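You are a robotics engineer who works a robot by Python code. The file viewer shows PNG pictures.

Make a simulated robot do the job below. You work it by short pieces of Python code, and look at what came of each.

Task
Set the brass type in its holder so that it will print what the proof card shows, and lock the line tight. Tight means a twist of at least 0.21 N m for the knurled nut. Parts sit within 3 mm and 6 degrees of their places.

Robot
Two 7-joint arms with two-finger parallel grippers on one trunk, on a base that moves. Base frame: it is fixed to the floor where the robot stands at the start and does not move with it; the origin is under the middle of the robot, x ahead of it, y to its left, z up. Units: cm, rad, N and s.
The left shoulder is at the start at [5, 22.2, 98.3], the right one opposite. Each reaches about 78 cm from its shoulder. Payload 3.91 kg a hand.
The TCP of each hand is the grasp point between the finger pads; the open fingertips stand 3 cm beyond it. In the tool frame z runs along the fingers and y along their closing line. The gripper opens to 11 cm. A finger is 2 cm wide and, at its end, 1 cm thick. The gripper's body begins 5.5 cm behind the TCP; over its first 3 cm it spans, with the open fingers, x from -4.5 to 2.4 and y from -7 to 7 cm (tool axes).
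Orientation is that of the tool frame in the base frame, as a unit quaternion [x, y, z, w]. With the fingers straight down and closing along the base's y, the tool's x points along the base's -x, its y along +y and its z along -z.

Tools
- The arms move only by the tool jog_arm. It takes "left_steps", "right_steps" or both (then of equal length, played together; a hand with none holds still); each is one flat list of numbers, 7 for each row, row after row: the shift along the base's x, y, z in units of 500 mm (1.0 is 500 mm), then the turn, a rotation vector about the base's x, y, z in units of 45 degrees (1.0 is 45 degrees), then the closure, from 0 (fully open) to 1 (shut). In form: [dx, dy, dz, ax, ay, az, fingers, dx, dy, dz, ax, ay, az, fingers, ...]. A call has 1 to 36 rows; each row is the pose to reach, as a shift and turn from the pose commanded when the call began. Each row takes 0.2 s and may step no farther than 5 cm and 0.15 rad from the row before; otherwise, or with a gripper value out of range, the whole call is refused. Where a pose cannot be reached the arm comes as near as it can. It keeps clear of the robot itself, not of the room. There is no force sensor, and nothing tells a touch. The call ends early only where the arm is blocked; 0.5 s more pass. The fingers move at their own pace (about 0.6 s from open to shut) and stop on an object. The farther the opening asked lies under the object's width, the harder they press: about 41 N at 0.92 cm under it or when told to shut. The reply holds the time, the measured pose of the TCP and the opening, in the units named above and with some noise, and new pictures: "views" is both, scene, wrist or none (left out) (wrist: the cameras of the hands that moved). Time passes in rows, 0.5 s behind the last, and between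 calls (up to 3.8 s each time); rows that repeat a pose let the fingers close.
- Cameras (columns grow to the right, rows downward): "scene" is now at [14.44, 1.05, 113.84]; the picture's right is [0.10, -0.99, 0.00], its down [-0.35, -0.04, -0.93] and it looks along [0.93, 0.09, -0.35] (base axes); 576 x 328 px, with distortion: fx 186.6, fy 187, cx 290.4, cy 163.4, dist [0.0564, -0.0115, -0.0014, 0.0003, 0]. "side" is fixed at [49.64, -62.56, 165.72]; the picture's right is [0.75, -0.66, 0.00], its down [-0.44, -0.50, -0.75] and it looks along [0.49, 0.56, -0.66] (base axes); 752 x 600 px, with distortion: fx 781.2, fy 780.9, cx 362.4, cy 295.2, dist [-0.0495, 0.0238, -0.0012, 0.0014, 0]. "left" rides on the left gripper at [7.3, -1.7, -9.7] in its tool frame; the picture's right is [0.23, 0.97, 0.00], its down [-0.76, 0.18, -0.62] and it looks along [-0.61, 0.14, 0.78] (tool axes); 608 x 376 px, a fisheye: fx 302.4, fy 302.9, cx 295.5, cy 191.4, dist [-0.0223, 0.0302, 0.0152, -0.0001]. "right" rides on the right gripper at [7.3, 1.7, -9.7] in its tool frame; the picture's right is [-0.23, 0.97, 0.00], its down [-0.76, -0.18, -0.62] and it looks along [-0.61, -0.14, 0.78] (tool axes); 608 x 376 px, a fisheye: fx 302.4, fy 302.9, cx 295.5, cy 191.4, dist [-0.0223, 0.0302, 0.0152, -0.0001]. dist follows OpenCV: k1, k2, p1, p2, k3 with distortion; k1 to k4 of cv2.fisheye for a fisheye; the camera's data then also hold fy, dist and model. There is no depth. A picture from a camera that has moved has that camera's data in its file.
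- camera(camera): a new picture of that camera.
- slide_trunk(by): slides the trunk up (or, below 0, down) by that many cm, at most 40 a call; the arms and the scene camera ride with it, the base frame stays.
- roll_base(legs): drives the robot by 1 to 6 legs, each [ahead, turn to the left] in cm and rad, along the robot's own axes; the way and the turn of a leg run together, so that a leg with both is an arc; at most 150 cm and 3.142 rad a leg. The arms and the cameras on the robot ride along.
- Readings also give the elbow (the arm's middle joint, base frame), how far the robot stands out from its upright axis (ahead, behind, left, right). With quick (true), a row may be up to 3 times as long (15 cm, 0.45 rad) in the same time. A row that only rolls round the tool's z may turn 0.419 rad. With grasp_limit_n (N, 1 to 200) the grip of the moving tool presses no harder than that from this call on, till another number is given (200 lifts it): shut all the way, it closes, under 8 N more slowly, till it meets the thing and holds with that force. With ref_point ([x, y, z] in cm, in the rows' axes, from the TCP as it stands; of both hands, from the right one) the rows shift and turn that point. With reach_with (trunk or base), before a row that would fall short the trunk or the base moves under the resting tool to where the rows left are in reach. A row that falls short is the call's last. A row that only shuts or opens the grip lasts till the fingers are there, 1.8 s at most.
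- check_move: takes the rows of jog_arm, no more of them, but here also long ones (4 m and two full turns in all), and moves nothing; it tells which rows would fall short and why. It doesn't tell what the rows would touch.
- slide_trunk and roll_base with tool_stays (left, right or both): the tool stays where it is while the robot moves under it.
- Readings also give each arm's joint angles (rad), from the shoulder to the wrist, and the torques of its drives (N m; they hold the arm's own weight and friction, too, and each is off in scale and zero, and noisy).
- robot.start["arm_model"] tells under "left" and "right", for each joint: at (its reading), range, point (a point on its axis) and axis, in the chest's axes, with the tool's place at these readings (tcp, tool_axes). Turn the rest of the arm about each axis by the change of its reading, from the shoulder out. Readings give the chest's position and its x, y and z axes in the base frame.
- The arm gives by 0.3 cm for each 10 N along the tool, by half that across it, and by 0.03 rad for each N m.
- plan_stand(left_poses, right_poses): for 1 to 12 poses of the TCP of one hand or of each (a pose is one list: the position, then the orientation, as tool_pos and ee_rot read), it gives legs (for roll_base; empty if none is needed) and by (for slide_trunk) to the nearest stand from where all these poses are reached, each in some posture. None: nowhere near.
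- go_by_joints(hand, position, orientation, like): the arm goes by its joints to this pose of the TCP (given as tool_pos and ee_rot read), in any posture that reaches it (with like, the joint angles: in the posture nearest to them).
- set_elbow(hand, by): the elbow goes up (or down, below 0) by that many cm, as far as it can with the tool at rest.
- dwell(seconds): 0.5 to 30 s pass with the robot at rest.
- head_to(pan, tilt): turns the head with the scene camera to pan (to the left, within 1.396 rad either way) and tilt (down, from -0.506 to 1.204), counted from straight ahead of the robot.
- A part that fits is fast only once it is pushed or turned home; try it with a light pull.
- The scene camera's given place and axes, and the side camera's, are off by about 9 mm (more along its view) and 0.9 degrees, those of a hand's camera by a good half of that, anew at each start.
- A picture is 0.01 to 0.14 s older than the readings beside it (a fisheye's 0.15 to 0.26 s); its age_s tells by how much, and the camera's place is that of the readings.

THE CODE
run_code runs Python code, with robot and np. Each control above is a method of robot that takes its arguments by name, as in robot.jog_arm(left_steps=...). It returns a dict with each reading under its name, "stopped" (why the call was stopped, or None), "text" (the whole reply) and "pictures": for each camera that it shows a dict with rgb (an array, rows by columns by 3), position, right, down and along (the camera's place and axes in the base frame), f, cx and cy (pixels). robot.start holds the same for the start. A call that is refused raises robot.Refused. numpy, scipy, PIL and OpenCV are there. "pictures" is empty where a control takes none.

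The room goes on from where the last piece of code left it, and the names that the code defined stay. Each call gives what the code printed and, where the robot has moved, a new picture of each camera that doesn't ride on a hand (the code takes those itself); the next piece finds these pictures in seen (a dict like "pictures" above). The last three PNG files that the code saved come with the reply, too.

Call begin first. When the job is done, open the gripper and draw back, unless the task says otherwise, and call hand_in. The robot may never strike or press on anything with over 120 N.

Request:
begin()

```text
The code runs in /workdir/runs/start0.
t: 0.0
left_tool_pos: [39.97, 21.71, 100.26]
left_ee_rot: [0.0, 1.0, 0.0, 0.0]
left_gripper_width: 11.0
left_joint angles: [1.929, 0.824, -1.333, 1.737, -1.22, 2.011, -2.119]
left_joint torques: [9.93, -1.82, 6.49, -1.62, 0.01, -0.08, -0.08]
left_elbow: [25.07, 42.79, 106.47]
right_tool_pos: [45.4, -9.95, 101.82]
right_ee_rot: [-0.001, 1.0, 0.0, -0.001]
right_gripper_width: 11.0
right_joint angles: [1.906, 0.393, -1.302, 1.37, -1.321, 2.011, -2.065]
right_joint torques: [13.44, 1.02, 5.13, -1.14, 0.0, 0.02, -0.02]
right_elbow: [31.29, -31.85, 107.94]
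trunk travel left (down, up): [-22.5, 25.7]
robot x, y, heading: [0.11, 0.08, -0.002]
stands out: [50.1, 29.3, 49.5, 38.8]
chest position: [0.01, -0.03, 98.35]
chest axes: [[1.0, 0.0, 0.0], [0.0, 1.0, 0.0], [0.0, 0.0, 1.0]]
head pan, tilt: [0.101, 0.363]
at 0 s; pictures: scene, side
```

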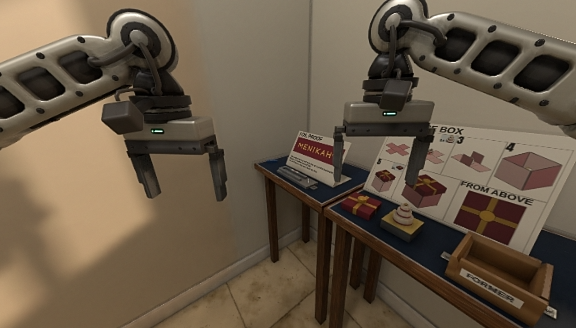

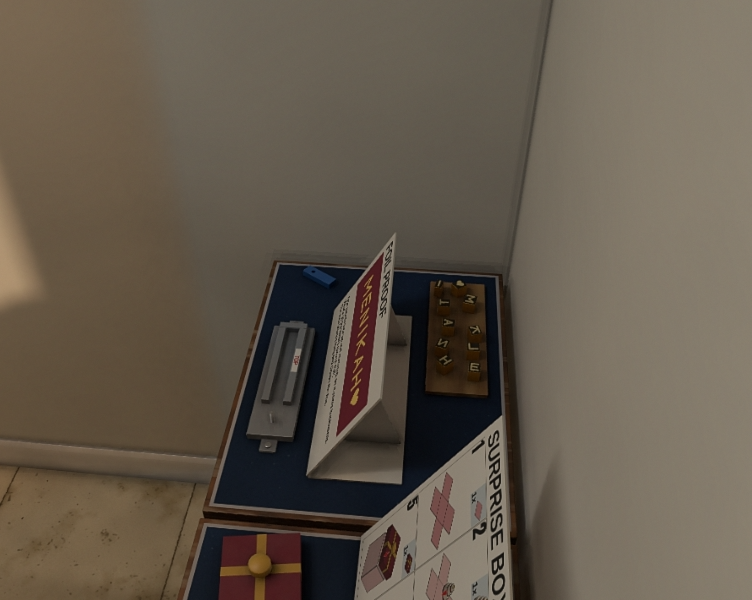

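```python
import numpy as np, cv2, json
from PIL import Image
print(robot.start.keys())
print(robot.start['arm_model'])
for k,v in robot.start['pictures'].items():
    print(k,{a:b for a,b in v.items() if a!='rgb'})
def save(name,img,box=None,s=1):
    if isinstance(img,dict): img=img['rgb']
    im=np.asarray(img)
    if box: im=im[box[1]:box[3],box[0]:box[2]]
    im=cv2.resize(im,None,fx=s,fy=s,interpolation=cv2.INTER_CUBIC)
    Image.fromarray(im).save(name)
save('a.png',robot.start['pictures']['side'],(200,220,520,520),4)
save('b.png',robot.start['pictures']['scene'],(230,100,400,240),6)
```

```text
dict_keys(['stopped', 'text', 't', 'left_tool_pos', 'left_ee_rot', 'left_gripper_width', 'left_joint angles', 'left_joint torques', 'left_elbow', 'right_tool_pos', 'right_ee_rot', 'right_gripper_width', 'right_joint angles', 'right_joint torques', 'right_elbow', 'trunk travel left (down, up)', 'robot x, y, heading', 'stands out', 'chest position', 'chest axes', 'head pan, tilt', 'pictures', 'arm_model'])
{'left': {'at': [1.92841, 0.82362, -1.33273, 1.73678, -1.21929, 2.00992, -2.11866], 'range': [[-1.15192, 2.96706], [-0.40143, 2.56563], [-2.56563, 2.56563], [0.03491, 2.51327], [-2.86234, 2.86234], [-2.00713, 2.00713], [-3.00197, 3.00197]], 'point': [[5.0, 15.78, 0.0], [5.0, 22.22, 0.0], [10.68, 28.77, 2.12], [25.12, 42.74, 8.02], [30.91, 36.84, 12.56], [40.16, 21.71, 20.88], [40.16, 21.72, 15.38]], 'axis': [[0.0, -1.0, 0.0], [-0.35, 0.0, 0.9368], [-0.6366, -0.7336, -0.2378], [0.5022, -0.1603, -0.8497], [-0.472, 0.7726, -0.4247], [0.8532, 0.5216, 0.0006], [-0.0002, -0.0007, 1.0]], 'slides': [False, False, False, False, False, False, False], 'tcp': [40.16, 21.73, 1.88], 'tool_axes': [[-1.0, -0.0008, -0.0002], [-0.0008, 1.0, 0.0007], [0.0002, 0.0007, -1.0]]}, 'right': {'at':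 [1.90573, 0.392, -1.30167, 1.37008, -1.32121, 2.00992, -2.06455], 'range': [[-1.15192, 2.96706], [-0.40143, 2.56563], [-2.56563, 2.56563], [0.03491, 2.51327], [-2.86234, 2.86234], [-2.00713, 2.00713], [-3.00197, 3.00197]], 'point': [[5.0, -15.78, 0.0], [5.0, -22.22, 0.0], [12.79, -25.64, 2.71], [31.49, -31.81, 9.78], [37.06, -25.57, 14.15], [45.47, -9.97, 22.48], [45.47, -9.97, 16.98]], 'axis': [[0.0, -1.0, 0.0], [0.3287, 0.0, -0.9444], [0.8728, -0.3821, 0.3037], [-0.4128, -0.2457, 0.877], [0.4293, 0.7968, 0.4253], [-0.8804, 0.4743, 0.0002], [-0.0001, 0.0002, -1.0]], 'slides': [False, False, False, False, False, False, False], 'tcp': [45.46, -9.97, 3.48], 'tool_axes': [[-1.0, 0.0004, 0.0001], [0.0004, 1.0, 0.0002], [-0.0001, 0.0002, -1.0]]}}
scene {'position': array([ 14.44,   1.05, 113.84]), 'right': array([ 0.1008, -0.9949,  0.    ]), 'down': array([-0.3531, -0.0358, -0.9349]), 'along': array([ 0.9301,  0.0942, -0.3549]), 'f': 186.6, 'cx': 290.4, 'cy': 163.4, 'fy': 187.0, 'dist': array([ 0.0564, -0.0115, -0.0014,  0.0003,  0.    ]), 'model': 'radial', 'age_s': 0.079}
right {'position': array([ 38.13,  -8.23, 111.65]), 'right': array([0.2275, 0.9738, 0.    ]), 'down': array([ 0.7613, -0.1779,  0.6235]), 'along': array([ 0.6072, -0.1417, -0.7818]), 'f': 302.4, 'cx': 295.5, 'cy': 191.4, 'fy': 302.9, 'dist': array([-0.0223,  0.0302,  0.0152, -0.0001]), 'model': 'fisheye', 'age_s': 0.199}
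left {'position': array([ 32.96,  19.99, 109.72]), 'right': array([-0.2281,  0.9737,  0.0024]), 'down': array([0.7619, 0.177 , 0.6231]), 'along': array([ 0.6063,  0.1439, -0.7822]), 'f': 302.4, 'cx': 295.5, 'cy': 191.4, 'fy': 302.9, 'dist': array([-0.0223,  0.0302,  0.0152, -0.0001]), 'model': 'fisheye', 'age_s': 0.22}
side {'position': array([ 49.64, -62.56, 165.72]), 'right': array([ 0.7524, -0.6587,  0.    ]), 'down': array([-0.4351, -0.497 , -0.7508]), 'along': array([ 0.4946,  0.5649, -0.6605]), 'f': 781.2, 'cx': 362.4, 'cy': 295.2, 'fy': 780.9, 'dist': array([-0.0495,  0.0238, -0.0012,  0.0014,  0.    ]), 'model': 'radial', 'age_s': 0.09}
at 0 s; pictures: a.png, b.png
```

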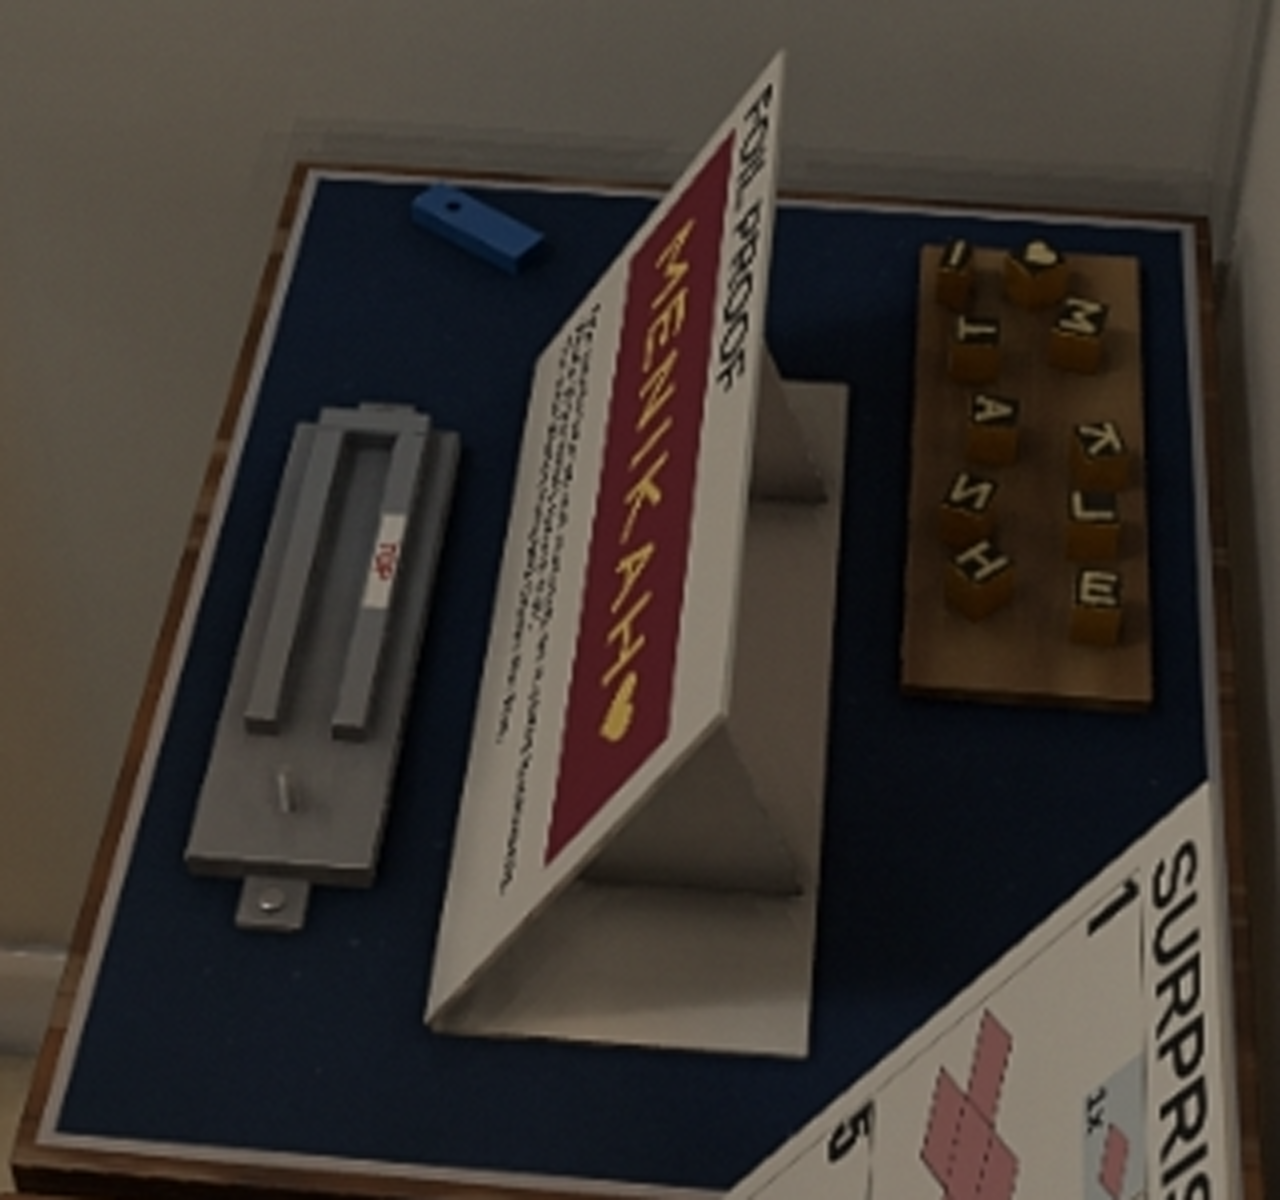

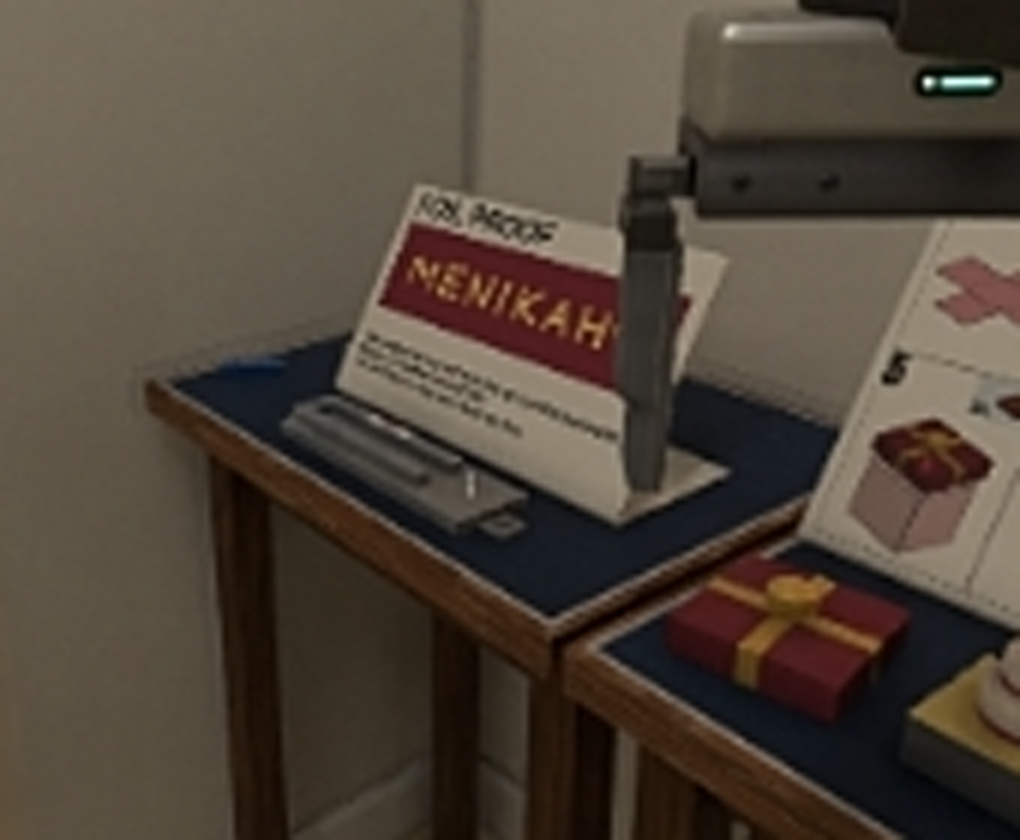

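```python
from scipy.spatial.transform import Rotation as Rot
def Kof(p): return np.array([[p['f'],0,p['cx']],[0,p['fy'],p['cy']],[0,0,1.]])
def Rof(p):
    R=np.array([p['right'],p['down'],p['along']]).T
    u,s,vt=np.linalg.svd(R); return u@vt
def rays(p,uv):
    uv=np.array(uv,float).reshape(-1,1,2)
    if p['model']=='fisheye': n=cv2.fisheye.undistortPoints(uv,Kof(p),np.array(p['dist'],float))
    else: n=cv2.undistortPoints(uv,Kof(p),np.array(p['dist'],float))
    n=n.reshape(-1,2); d=np.c_[n,np.ones(len(n))]@Rof(p).T
    return d/np.linalg.norm(d,axis=1)[:,None]
def proj(p,X):
    X=np.array(X,float).reshape(-1,3); c=(X-p['position'])@Rof(p)
    if p['model']=='fisheye':
        r=np.hypot(c[:,0],c[:,1]); th=np.arctan2(r,c[:,2]); k=p['dist']
        td=th*(1+k[0]*th**2+k[1]*th**4+k[2]*th**6+k[3]*th**8); s=td/np.maximum(r,1e-9)
        return np.c_[p['f']*c[:,0]*s+p['cx'],p['fy']*c[:,1]*s+p['cy']]
    uv,_=cv2.projectPoints(c.reshape(-1,1,3),np.zeros(3),np.zeros(3),Kof(p),np.array(p['dist'],float)); return uv.reshape(-1,2)
def onz(p,uv,z):
    d=rays(p,uv); return p['position']+d*((z-p['position'][2])/d[:,2])[:,None]
def tri(obs):
    A=np.zeros((3,3));b=np.zeros(3);L=[]
    for p,uv in obs:
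        d=rays(p,uv)[0]; M=np.eye(3)-np.outer(d,d); A+=M; b+=M@p['position']; L.append((M,p['position']))
    X=np.linalg.solve(A,b); return X,[round(float(np.linalg.norm(M@(X-o))),2) for M,o in L]
np.set_printoptions(precision=3,suppress=True,linewidth=150)
sc=robot.start['pictures']['scene']; sd=robot.start['pictures']['side']
S=lambda x,y:(200+x/4,220+y/4); C=lambda x,y:(230+x/6,100+y/6)
for n,a,b in [('table FL',S(300,165),C(147,382)),('table FR',S(12,1165),C(553,640)),('card top L',S(783,50),C(417,185)),('card top R',S(725,712),C(727,257)),('card bot R',S(428,1020),C(620,522)),('stud top',S(282,775),C(472,472)),('bolt',S(270,903),C(505,523))]:
    print(n,tri([(sd,a),(sc,b)]))
save('a.png',robot.start['pictures']['left'],None,2)
save('b.png',robot.start['pictures']['right'],None,2)
```

```text
table FL (array([110.704,  31.303,  76.272]), [0.14, 0.14])
table FR (array([72.243, -4.464, 75.763]), [0.01, 0.01])
card top L (array([116.742,   6.365,  94.041]), [0.04, 0.04])
card top R (array([ 92.847, -16.614,  93.89 ]), [0.2, 0.2])
card bot R (array([85.841, -9.722, 76.815]), [0.13, 0.13])
stud top (array([87.476,  0.603, 79.318]), [0.05, 0.05])
bolt (array([84.864, -1.859, 76.683]), [0.03, 0.03])
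at 0 s; pictures: a.png, b.png
```

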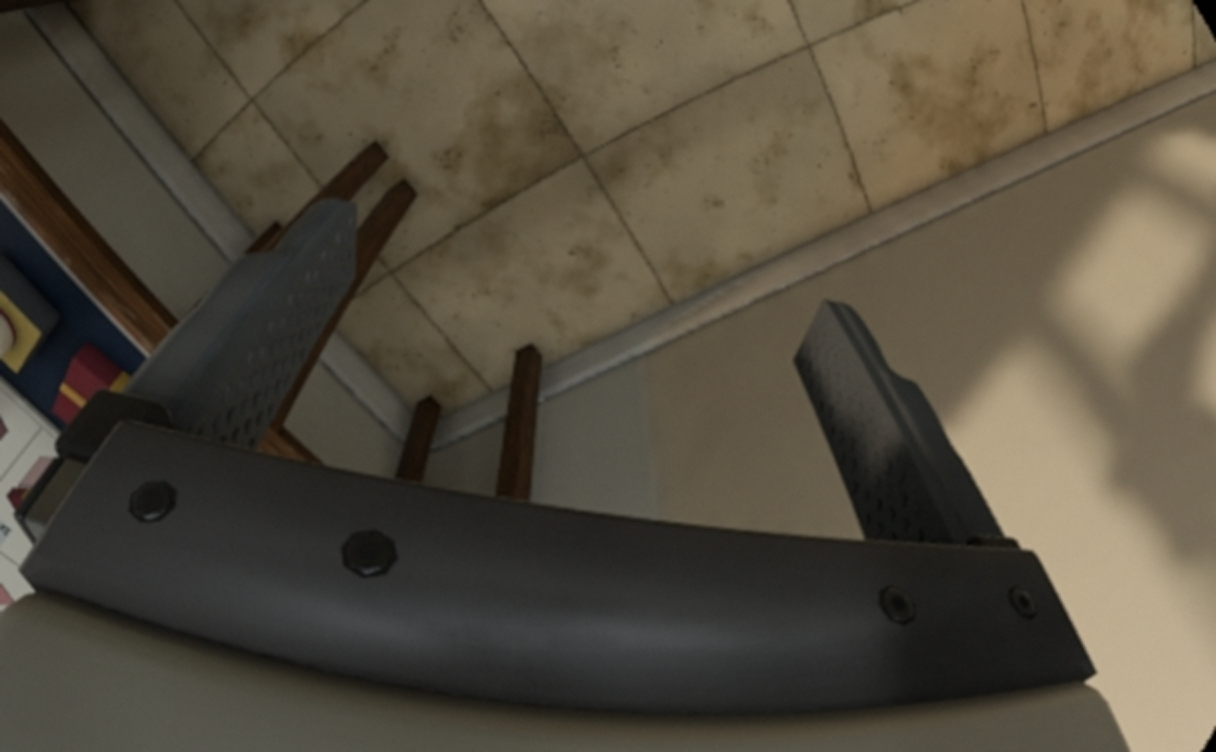

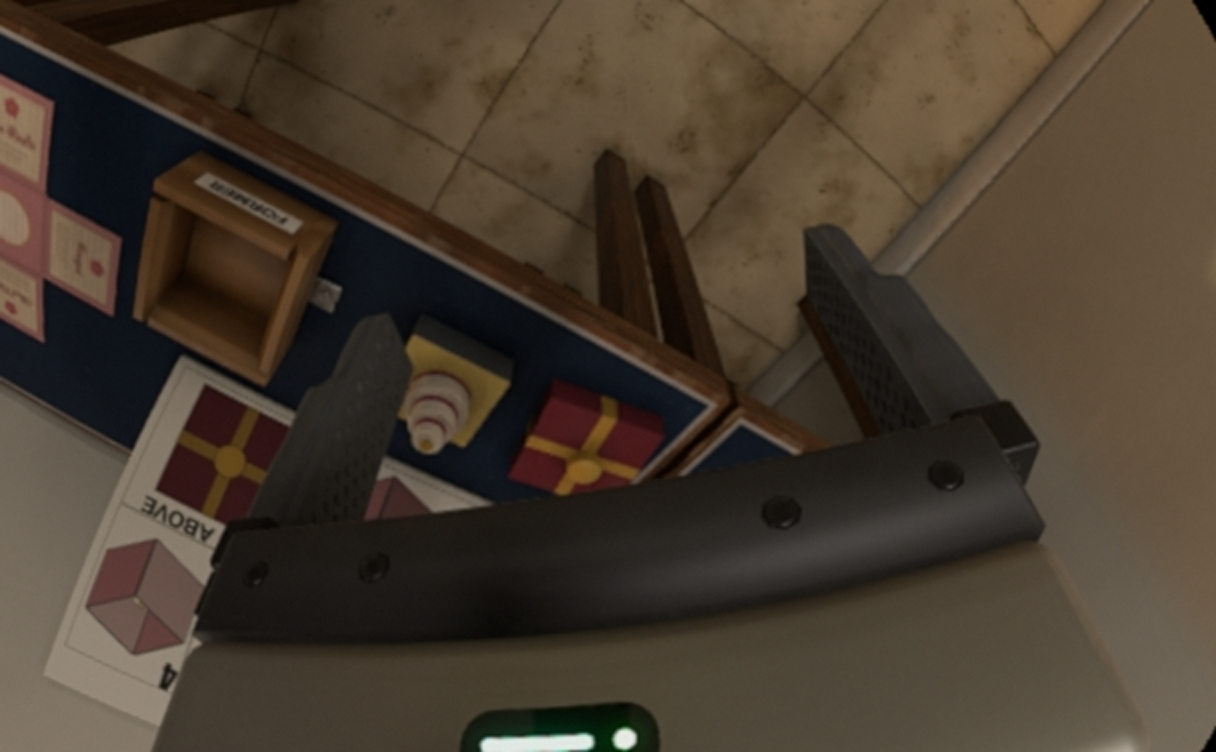

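```python
O=np.array([72.24,-4.46,0]); vv=np.array([38.46,35.77,0]); vv/=np.linalg.norm(vv); uu=np.array([vv[1],-vv[0],0])
TM=np.array([uu,vv,[0,0,1]]).T
toT=lambda X:(np.array(X)-O)@TM
frT=lambda X:np.array(X)@TM.T+O
print(np.arctan2(uu[1],uu[0]), toT([0,0,0]))
for n,a,z in [('BL',S(1210,215),76),('FL',S(300,165),76),('clamp',S(480,220),77),('tray',S(922,245),77),('tray',S(1140,258),77),('tray',S(1152,700),77),('tray',S(902,688),77),('holder',S(298,425),77.5),('holder',S(460,432),77.5),('holder',S(186,857),77.5),('holder',S(375,870),77.5),('cardbase',S(848,383),76),('cardbase',S(808,1055),76),('cardbase',S(428,1020),76),('cardtop',S(783,50),94),('cardtop',S(725,712),94),('wallfloor',(0,463),0),('wallfloor',(210,483),0)]:
    print(n,toT(onz(sd,a,z)[0]))
for i,(pan,tilt) in enumerate([(-0.9,0.7),(1.0,0.7),(0,1.1)]):
    r=robot.head_to(pan=pan,tilt=tilt); save(f'h{i}.png',r['pictures']['scene'],None,2)
```

```text
-0.8216210299510286 [-52.464 -49.86    0.   ]
BL [41.153 53.705 76.   ]
FL [-0.167 53.055 76.   ]
clamp [ 8.804 48.824 77.   ]
tray [28.343 49.111 77.   ]
tray [37.856 49.206 77.   ]
tray [37.941 23.515 77.   ]
tray [28.562 23.171 77.   ]
holder [ 3.359 34.499 77.5  ]
holder [10.023 34.775 77.5  ]
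holder [ 3.518 12.061 77.5  ]
holder [10.323 12.199 77.5  ]
cardbase [25.585 40.96  76.   ]
cardbase [26.095  7.017 76.   ]
cardbase [12.945  7.102 76.   ]
cardtop [22.398 39.949 94.   ]
cardtop [23.006  6.466 94.   ]
wallfloor [-79.442  55.539   0.   ]
wallfloor [-23.176  55.603   0.   ]
at 6 s; pictures: scene, side, h0.png, h1.png, h2.png
```

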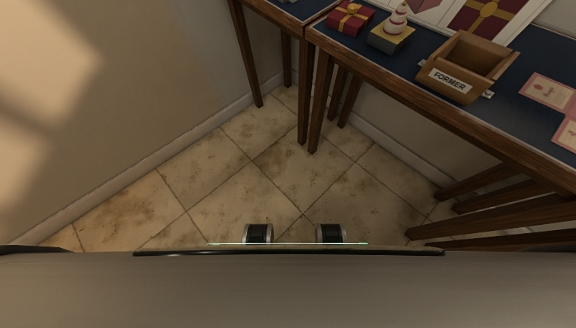

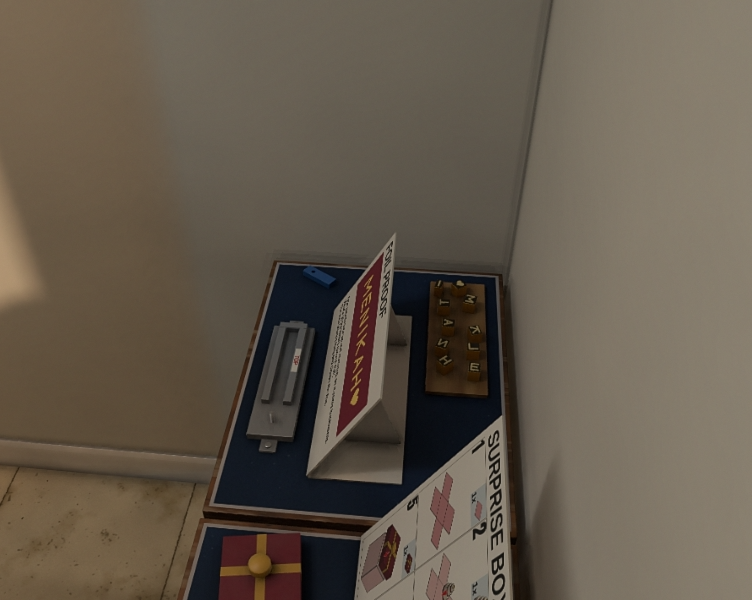

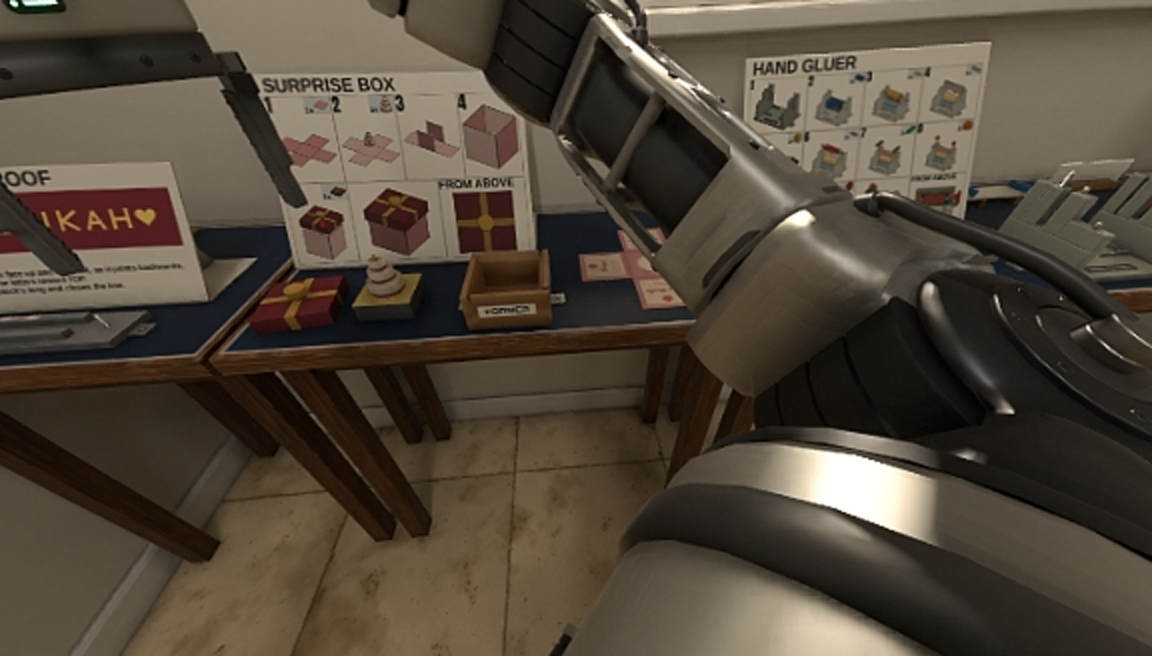

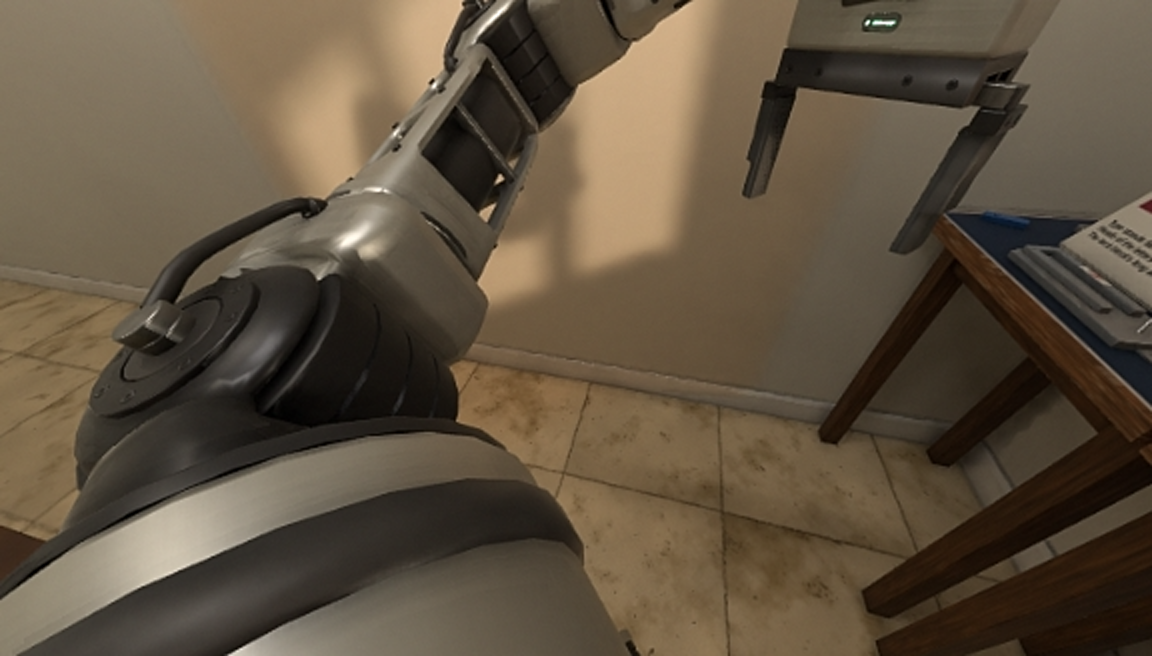

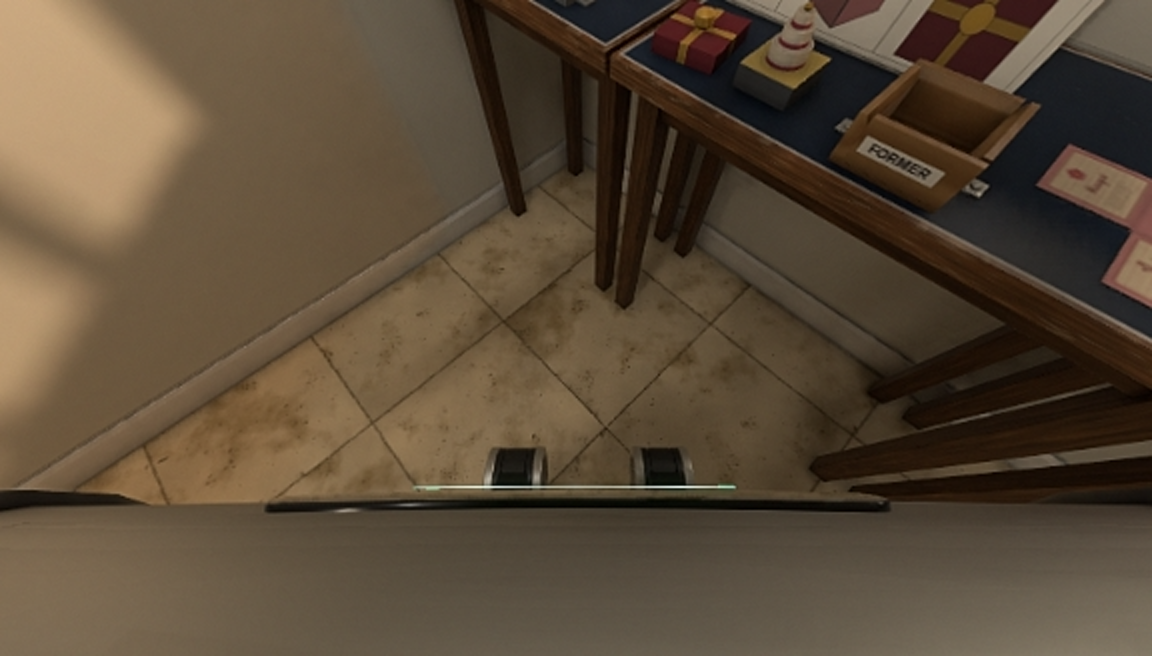

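```python
def Rdown(yawT,tilt=0,tdir=0):
    # yawT: direction (deg, table frame) of tool x (the camera side); tilt: fingers lean toward tdir
    a=np.radians(yawT); x=np.array([np.cos(a),np.sin(a),0]); z=np.array([0,0,-1.]); y=np.cross(z,x)
    R=np.array([x,y,z]).T
    t=np.radians(tdir); d=np.array([np.cos(t),np.sin(t),0]); ax=np.cross(z,d)
    R=Rot.from_rotvec(ax*np.radians(tilt)).as_matrix()@R
    return TM@R
def pose(pT,R): return [float(a) for a in list(frT(pT))+list(Rot.from_matrix(R).as_quat())]
for hand in ['left_poses','right_poses']:
  for ps in [[pose([35.5,43,81],Rdown(-90))],[pose([35.5,43,81],Rdown(-90)),pose([7,25,81],Rdown(-90))],[pose([7,25,81],Rdown(-90))]]:
    try:
        r=robot.plan_stand(**{hand:ps}); print(hand,r['text'])
    except Exception as e: print(e)
print(r)
```

```text
left_poses legs: [[0.0, 0.419], [73.87, 0.0], [0.0, -1.99]]
by: 0.0
left_poses legs: [[0.0, 0.419], [73.87, 0.0], [0.0, -1.99]]
by: -10.0
left_poses legs: [[0.0, -0.197], [38.24, 0.0], [0.0, -0.065]]
by: 0.0
right_poses legs: [[0.0, 0.419], [73.87, 0.0], [0.0, 0.105]]
by: 0.0
right_poses legs: [[0.0, 0.419], [73.87, 0.0], [0.0, 0.105]]
by: 20.0
right_poses legs: [[0.0, 0.464], [50.31, 0.0], [0.0, -0.464]]
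by: 0.0
{'stopped': None, 'text': 'legs: [[0.0, 0.464], [50.31, 0.0], [0.0, -0.464]]\nby: 0.0', 'legs': [[0.0, 0.464], [50.31, 0.0], [0.0, -0.464]], 'by': 0.0, 'pictures': {}}
at 6 s; pictures: scene, side
```

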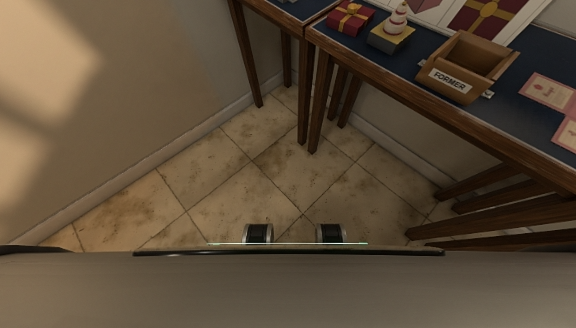

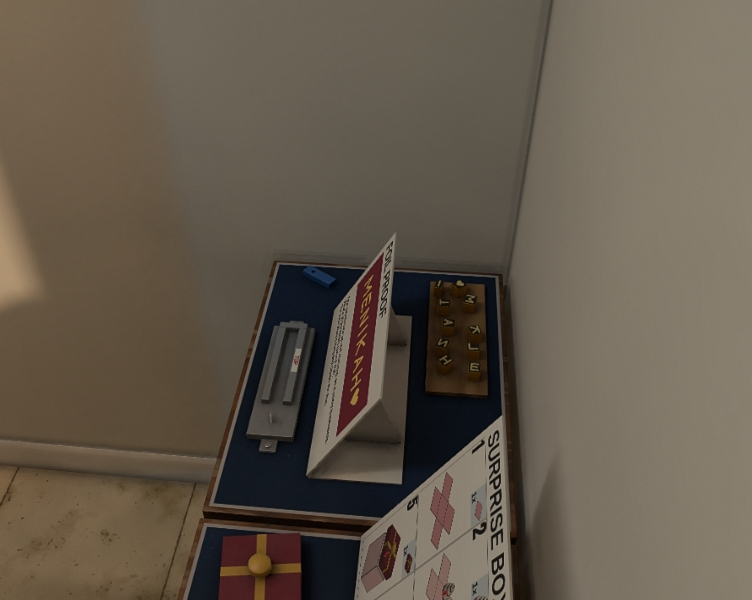

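```python
AM=robot.start['arm_model']
def fk(hand,q):
    m=AM[hand]; R=np.eye(3); t=np.zeros(3); pts=[];axs=[]
    for i in range(7):
        p=np.array(m['point'][i]); a=np.array(m['axis'][i]); a=a/np.linalg.norm(a)
        pts.append(R@p+t); axs.append(R@a)
        Ri=Rot.from_rotvec(a*(q[i]-m['at'][i])).as_matrix()
        t=t+R@(p-Ri@p); R=R@Ri
    return R@np.array(m['tcp'])+t, R@np.array(m['tool_axes']).T, np.array(pts), np.array(axs)
for h in ['left','right']:
    print(h,fk(h,np.zeros(7)))
p=seen['scene']
print(onz(p,[(258,225),(330,225),(243,240),(346,240),(208,244),(367,244)],10), onz(p,[(208,244),(367,244)],25))
print(toT(onz(p,[(259,107),(303,145),(312,153),(408,235),(0,248),(230,121)],0)))
```

```text
left (array([  5.009,  22.224, -77.577]), array([[-1., -0., -0.],
       [-0.,  1.,  0.],
       [ 0.,  0., -1.]]), array([[  5.   ,  15.78 ,   0.   ],
       [  5.   ,  22.22 ,   0.   ],
       [  4.997,  22.223,  -8.925],
       [  6.997,  22.225, -29.77 ],
       [  5.008,  22.23 , -38.989],
       [  5.007,  22.224, -58.577],
       [  5.012,  22.223, -64.077]]), array([[ 0., -1.,  0.],
       [ 1.,  0., -0.],
       [ 0.,  0.,  1.],
       [ 0., -1., -0.],
       [ 0., -0.,  1.],
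       [ 0., -1., -0.],
       [ 0., -0.,  1.]]))
right (array([  4.984, -22.231, -77.559]), array([[-1.,  0., -0.],
       [ 0.,  1., -0.],
       [ 0., -0., -1.]]), array([[  5.   , -15.78 ,   0.   ],
       [  5.   , -22.22 ,   0.   ],
       [  4.999, -22.23 ,  -8.929],
       [  7.003, -22.229, -29.755],
       [  4.997, -22.23 , -38.976],
       [  4.993, -22.229, -58.559],
       [  4.993, -22.228, -64.059]]), array([[ 0., -1.,  0.],
       [-1.,  0., -0.],
       [-0., -0., -1.],
       [ 0., -1.,  0.],
       [-0., -0., -1.],
       [-0., -1.,  0.],
       [-0., -0., -1.]]))
[[ 26.146  16.155  10.   ]
 [ 26.222 -19.652  10.   ]
 [ 19.354  22.732  10.   ]
 [ 19.469 -26.572  10.   ]
 [ 17.789  38.931  10.   ]
 [ 17.87  -36.158  10.   ]] [[ 16.725  32.921  25.   ]
 [ 16.793 -30.573  25.   ]]
[[   7.24    49.404    0.   ]
 [   7.95     2.703    0.   ]
 [   7.927   -5.81     0.   ]
 [   8.828  -75.053    0.   ]
 [-145.708   61.55     0.   ]
 [ -16.492   53.049    0.   ]]
at 6 s; pictures: none, as the robot has not moved
```

```python
ST={}
def upd(r):
    for k,v in r.items():
        if k not in('pictures','text'): ST[k]=v
    if r.get('stopped'): print('STOPPED',r['stopped'])
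    return r
upd(robot.start)
H0=np.arctan2(uu[1],uu[0])
def base():
    x,y,h=ST['robot x, y, heading']; p=toT([x,y,0]); return p[0],p[1],np.degrees(h-H0)
def st():
    print('base T',np.round(base(),2),'stands',ST['stands out'],'chest z',ST['chest position'][2])
    for h in['left','right']:
        R=TM.T@Rot.from_quat(ST[h+'_ee_rot']).as_matrix()
        print(h,'tcp',toT(ST[h+'_tool_pos']),'xyaw %.1f'%np.degrees(np.arctan2(R[1,0],R[0,0])),'z',R[:,2],'w',ST[h+'_gripper_width'],'elb',toT(ST[h+'_elbow']),'q',ST[h+'_joint angles'])
upd(robot.slide_trunk(by=8))
upd(robot.head_to(pan=0.3,tilt=0.6))
b=base(); d=np.array([-48,-10])-b[:2]; a=np.degrees(np.arctan2(d[1],d[0]))
r=upd(robot.roll_base(legs=[[0,np.radians(a-b[2])],[float(np.linalg.norm(d)),0],[0,np.radians(-a)]]))
print(r['text']); st()
```

```text
t: 16.3
left_tool_pos: [75.77, 7.87, 108.15]
left_ee_rot: [0.411, 0.912, 0.0, 0.0]
left_gripper_width: 11.0
left_joint angles: [1.927, 0.824, -1.333, 1.737, -1.22, 2.011, -2.119]
left_joint torques: [9.83, -1.27, 6.5, -1.43, 0.01, -0.1, -0.06]
left_elbow: [81.64, 33.16, 114.27]
right_tool_pos: [55.31, -16.95, 109.83]
right_ee_rot: [0.412, 0.911, 0.0, 0.0]
right_gripper_width: 11.0
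right_joint angles: [1.902, 0.393, -1.299, 1.372, -1.325, 2.012, -2.065]
right_joint torques: [13.52, 0.45, 5.09, -1.28, -0.01, 0.07, -0.01]
right_elbow: [30.1, -20.96, 116.12]
trunk travel left (down, up): [-30.5, 17.7]
robot x, y, heading: [32.99, 23.4, -0.852]
stands out: [50.1, 29.3, 49.5, 38.8]
chest position: [32.72, 23.75, 106.36]
chest axes: [[0.6606, -0.7507, 0.0], [0.7507, 0.6606, 0.0], [0.0, 0.0001, 1.0]]
head pan, tilt: [0.3, 0.6]
base T [-47.13  -9.77  -1.74] stands [50.1, 29.3, 49.5, 38.8] chest z 106.36
left tcp [ -6.625  10.982 108.15 ] xyaw 178.6 z [ 0.  0. -1.] w 11.0 elb [-21.146  32.504 114.27 ] q [1.927, 0.824, -1.333, 1.737, -1.22, 2.011, -2.119]
right tcp [ -2.384 -20.903 109.83 ] xyaw 178.4 z [ 0.  0. -1.] w 11.0 elb [-16.617 -42.094 116.12 ] q [1.902, 0.393, -1.299, 1.372, -1.325, 2.012, -2.065]
at 16 s; pictures: scene, side
```

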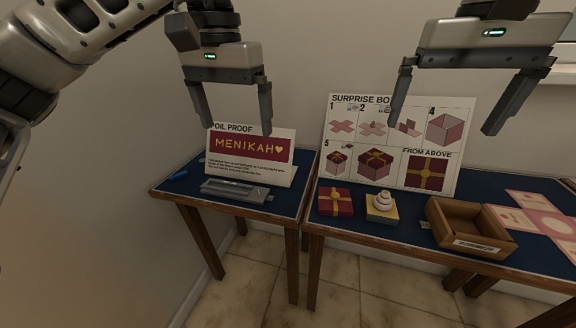

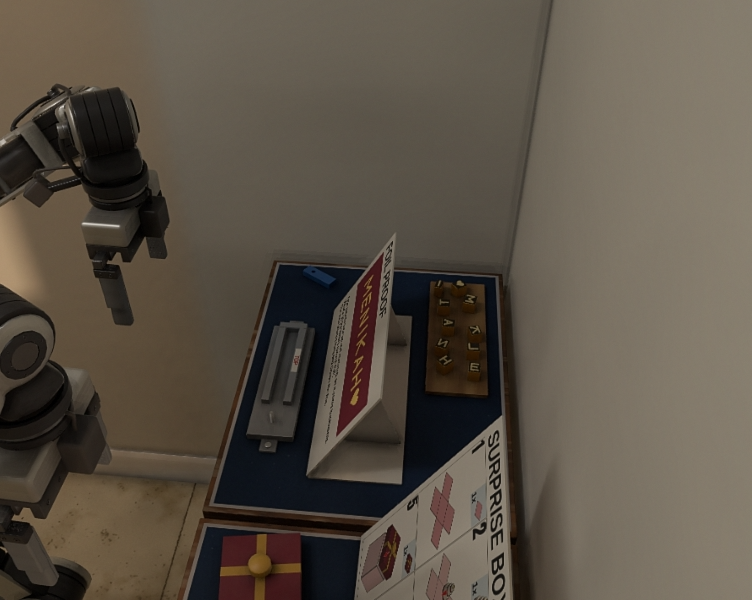

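```python
CMD={}
def meas(h): return np.array(ST[h+'_tool_pos'],float),Rot.from_quat(ST[h+'_ee_rot']).as_matrix()
def sync(h=None):
    for k in ([h] if h else ['left','right']):
        p,R=meas(k); CMD[k]=[p,R,CMD[k][2] if k in CMD else 0.0]
sync()
def g_of(w): return float(np.clip(1-w/11.0,0,1))
def mkrows(h,wps,step=3.0,astep=0.13):
    p0,R0,g0=CMD[h]; rows=[]; pp,Rp,gp=p0,R0,g0; P=[]
    for wp in wps:
        p=pp if wp[0] is None else frT(wp[0]); R=Rp if wp[1] is None else wp[1]; g=gp if len(wp)<3 or wp[2] is None else g_of(wp[2])
        rv=Rot.from_matrix(R@Rp.T).as_rotvec()
        n=max(1,int(np.ceil(np.linalg.norm(p-pp)/step)),int(np.ceil(np.linalg.norm(rv)/astep)))
        for i in range(1,n+1):
            P.append((pp+(p-pp)*i/n,Rot.from_rotvec(rv*i/n).as_matrix()@Rp,g))
        pp,Rp,gp=p,R,g
    return P
def flat(h,P):
    p0,R0,_=CMD[h]; out=[]
    for p,R,g in P: out+=list((p-p0)/50)+list(Rot.from_matrix(R@R0.T).as_rotvec()/(np.pi/4))+[g]
    return [float(x) for x in out]
def move(h,wps,step=3.0,astep=0.13,hold=0,**kw):
    P=mkrows(h,wps,step,astep); P+= [P[-1]]*hold
    while P:
        n=min(len(P),36)
        for i in range(n):
            if Rot.from_matrix(P[i][1]@CMD[h][1].T).magnitude()>2.9: n=i;break
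        Q,P=P[:n],P[n:]
        r=upd(robot.jog_arm(**{h+'_steps':flat(h,Q)},**kw))
        if r['stopped']:
            print(r['text']); CMD[h][2]=Q[-1][2]; sync(h); raise RuntimeError('stopped')
        CMD[h]=list(Q[-1])
    e=meas(h)[0]-CMD[h][0]
    if np.linalg.norm(e)>0.6: print('pose err',e@TM)
    return r
def check(h,wps):
    P=mkrows(h,wps,8,0.4)
    return robot.check_move(**{h+'_steps':flat(h,P)})['text']
def cam(n):
    r=robot.camera(camera=n); return r['pictures'][n]
print(check('left',[([3,23,91],Rdown(180,22,0))]))
move('left',[([3,23,91],Rdown(180,22,0))]); st()
p=cam('left'); PIC={'card':p}; save('a.png',p['rgb'][::-1,::-1],None,2.5)
```

```text
every row is in reach
base T [-47.12  -9.77  -1.74] stands [51.7, 29.3, 55.3, 38.8] chest z 106.16
left tcp [ 2.887 22.853 91.14 ] xyaw 179.8 z [ 0.377  0.005 -0.926] w 11.0 elb [-27.859  39.103 107.07 ] q [1.667, 1.187, -1.6, 1.82, -1.765, 1.319, -2.457]
right tcp [ -2.384 -20.917 109.83 ] xyaw 178.4 z [ 0.  0. -1.] w 11.0 elb [-16.884 -42.337 116.02 ] q [1.908, 0.389, -1.297, 1.365, -1.323, 2.016, -2.066]
at 18 s; pictures: scene, side, a.png
```

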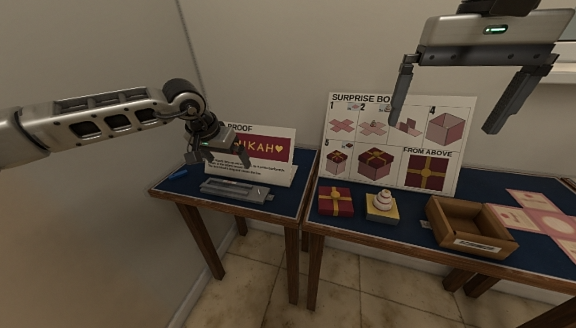

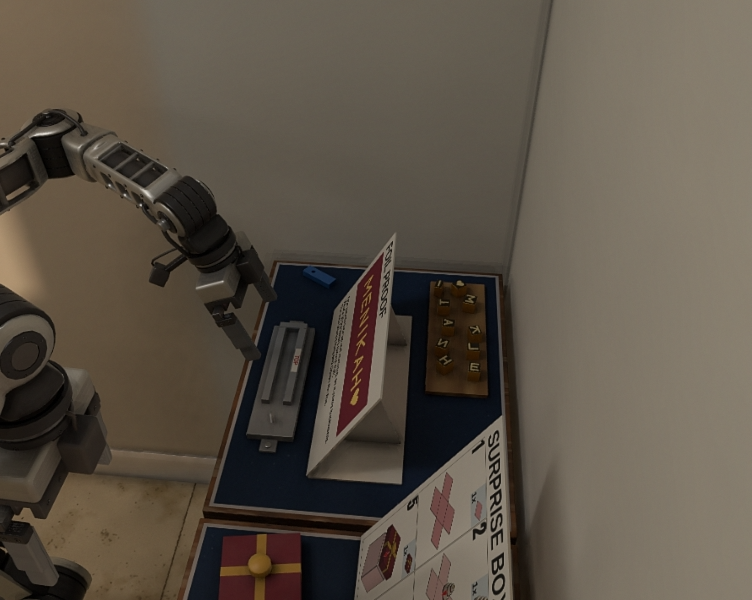

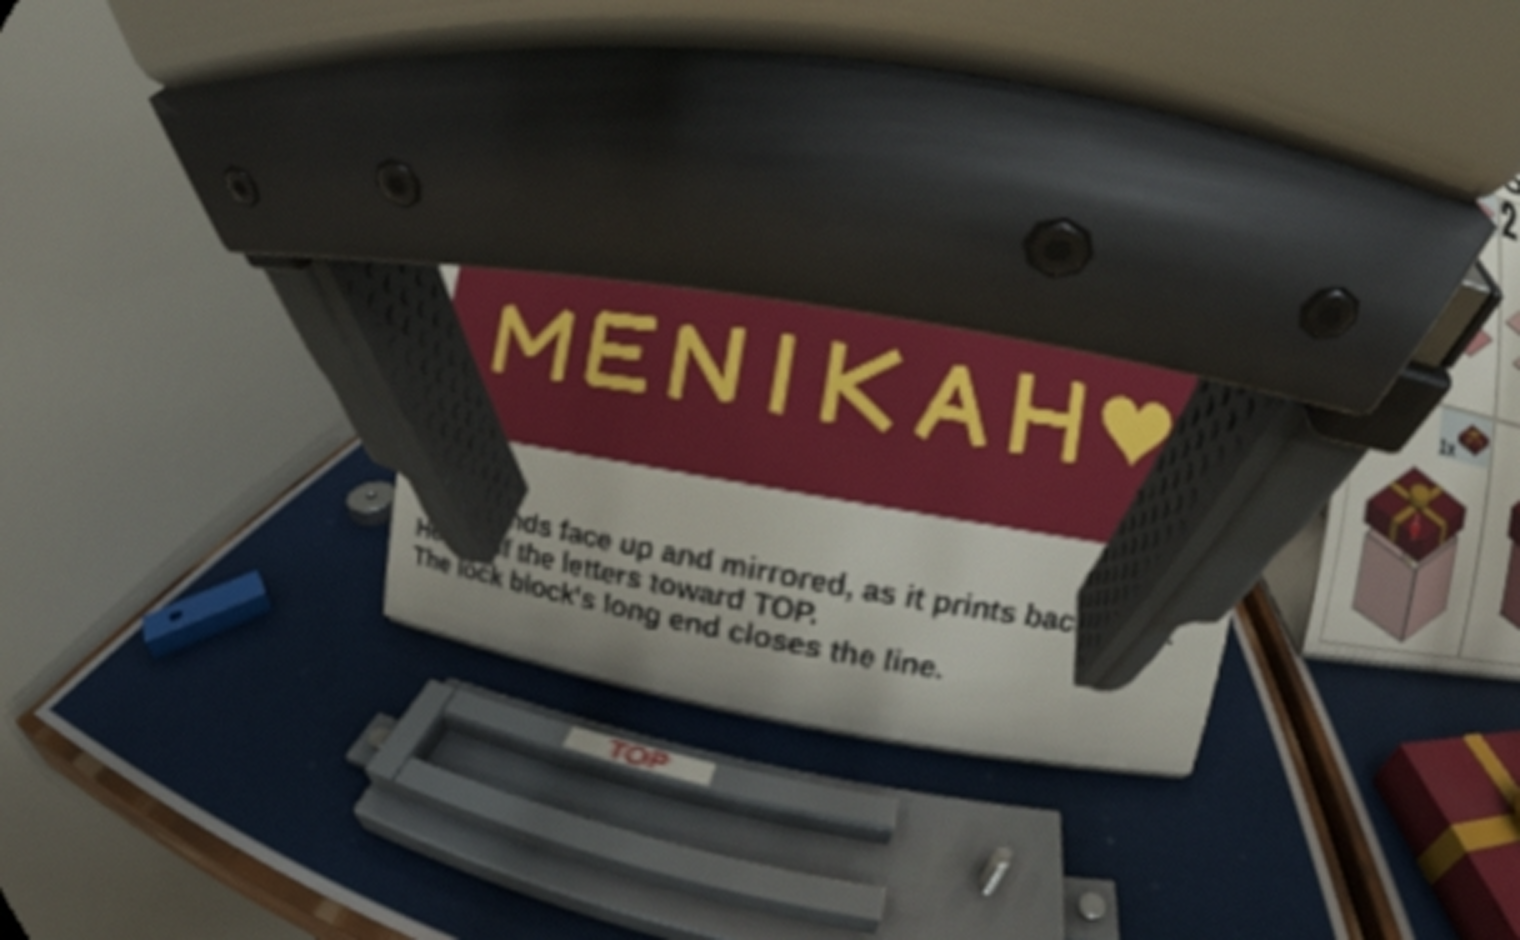

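```python
move('left',[([-10,8,104],Rdown(180,5,0))]); st()
r=upd(robot.head_to(pan=1.39,tilt=0.75)); p=r['pictures']['scene']; PIC['hl']=p; save('a.png',p,None,2)
r=upd(robot.head_to(pan=-1.39,tilt=0.75)); p=r['pictures']['scene']; PIC['hr']=p; save('b.png',p,None,2)
```

```text
base T [-47.13  -9.77  -1.74] stands [50.1, 29.3, 50.0, 38.8] chest z 106.34
left tcp [-10.051   7.914 104.07 ] xyaw 179.8 z [ 0.089  0.001 -0.996] w 11.0 elb [-22.204  33.215 114.13 ] q [1.946, 0.871, -1.415, 2.011, -1.236, 1.824, -1.916]
right tcp [ -2.384 -20.903 109.84 ] xyaw 178.4 z [ 0.  0. -1.] w 11.0 elb [-16.829 -42.484 115.95 ] q [1.904, 0.393, -1.297, 1.368, -1.323, 2.012, -2.065]
at 25 s; pictures: scene, side, a.png, b.png
```

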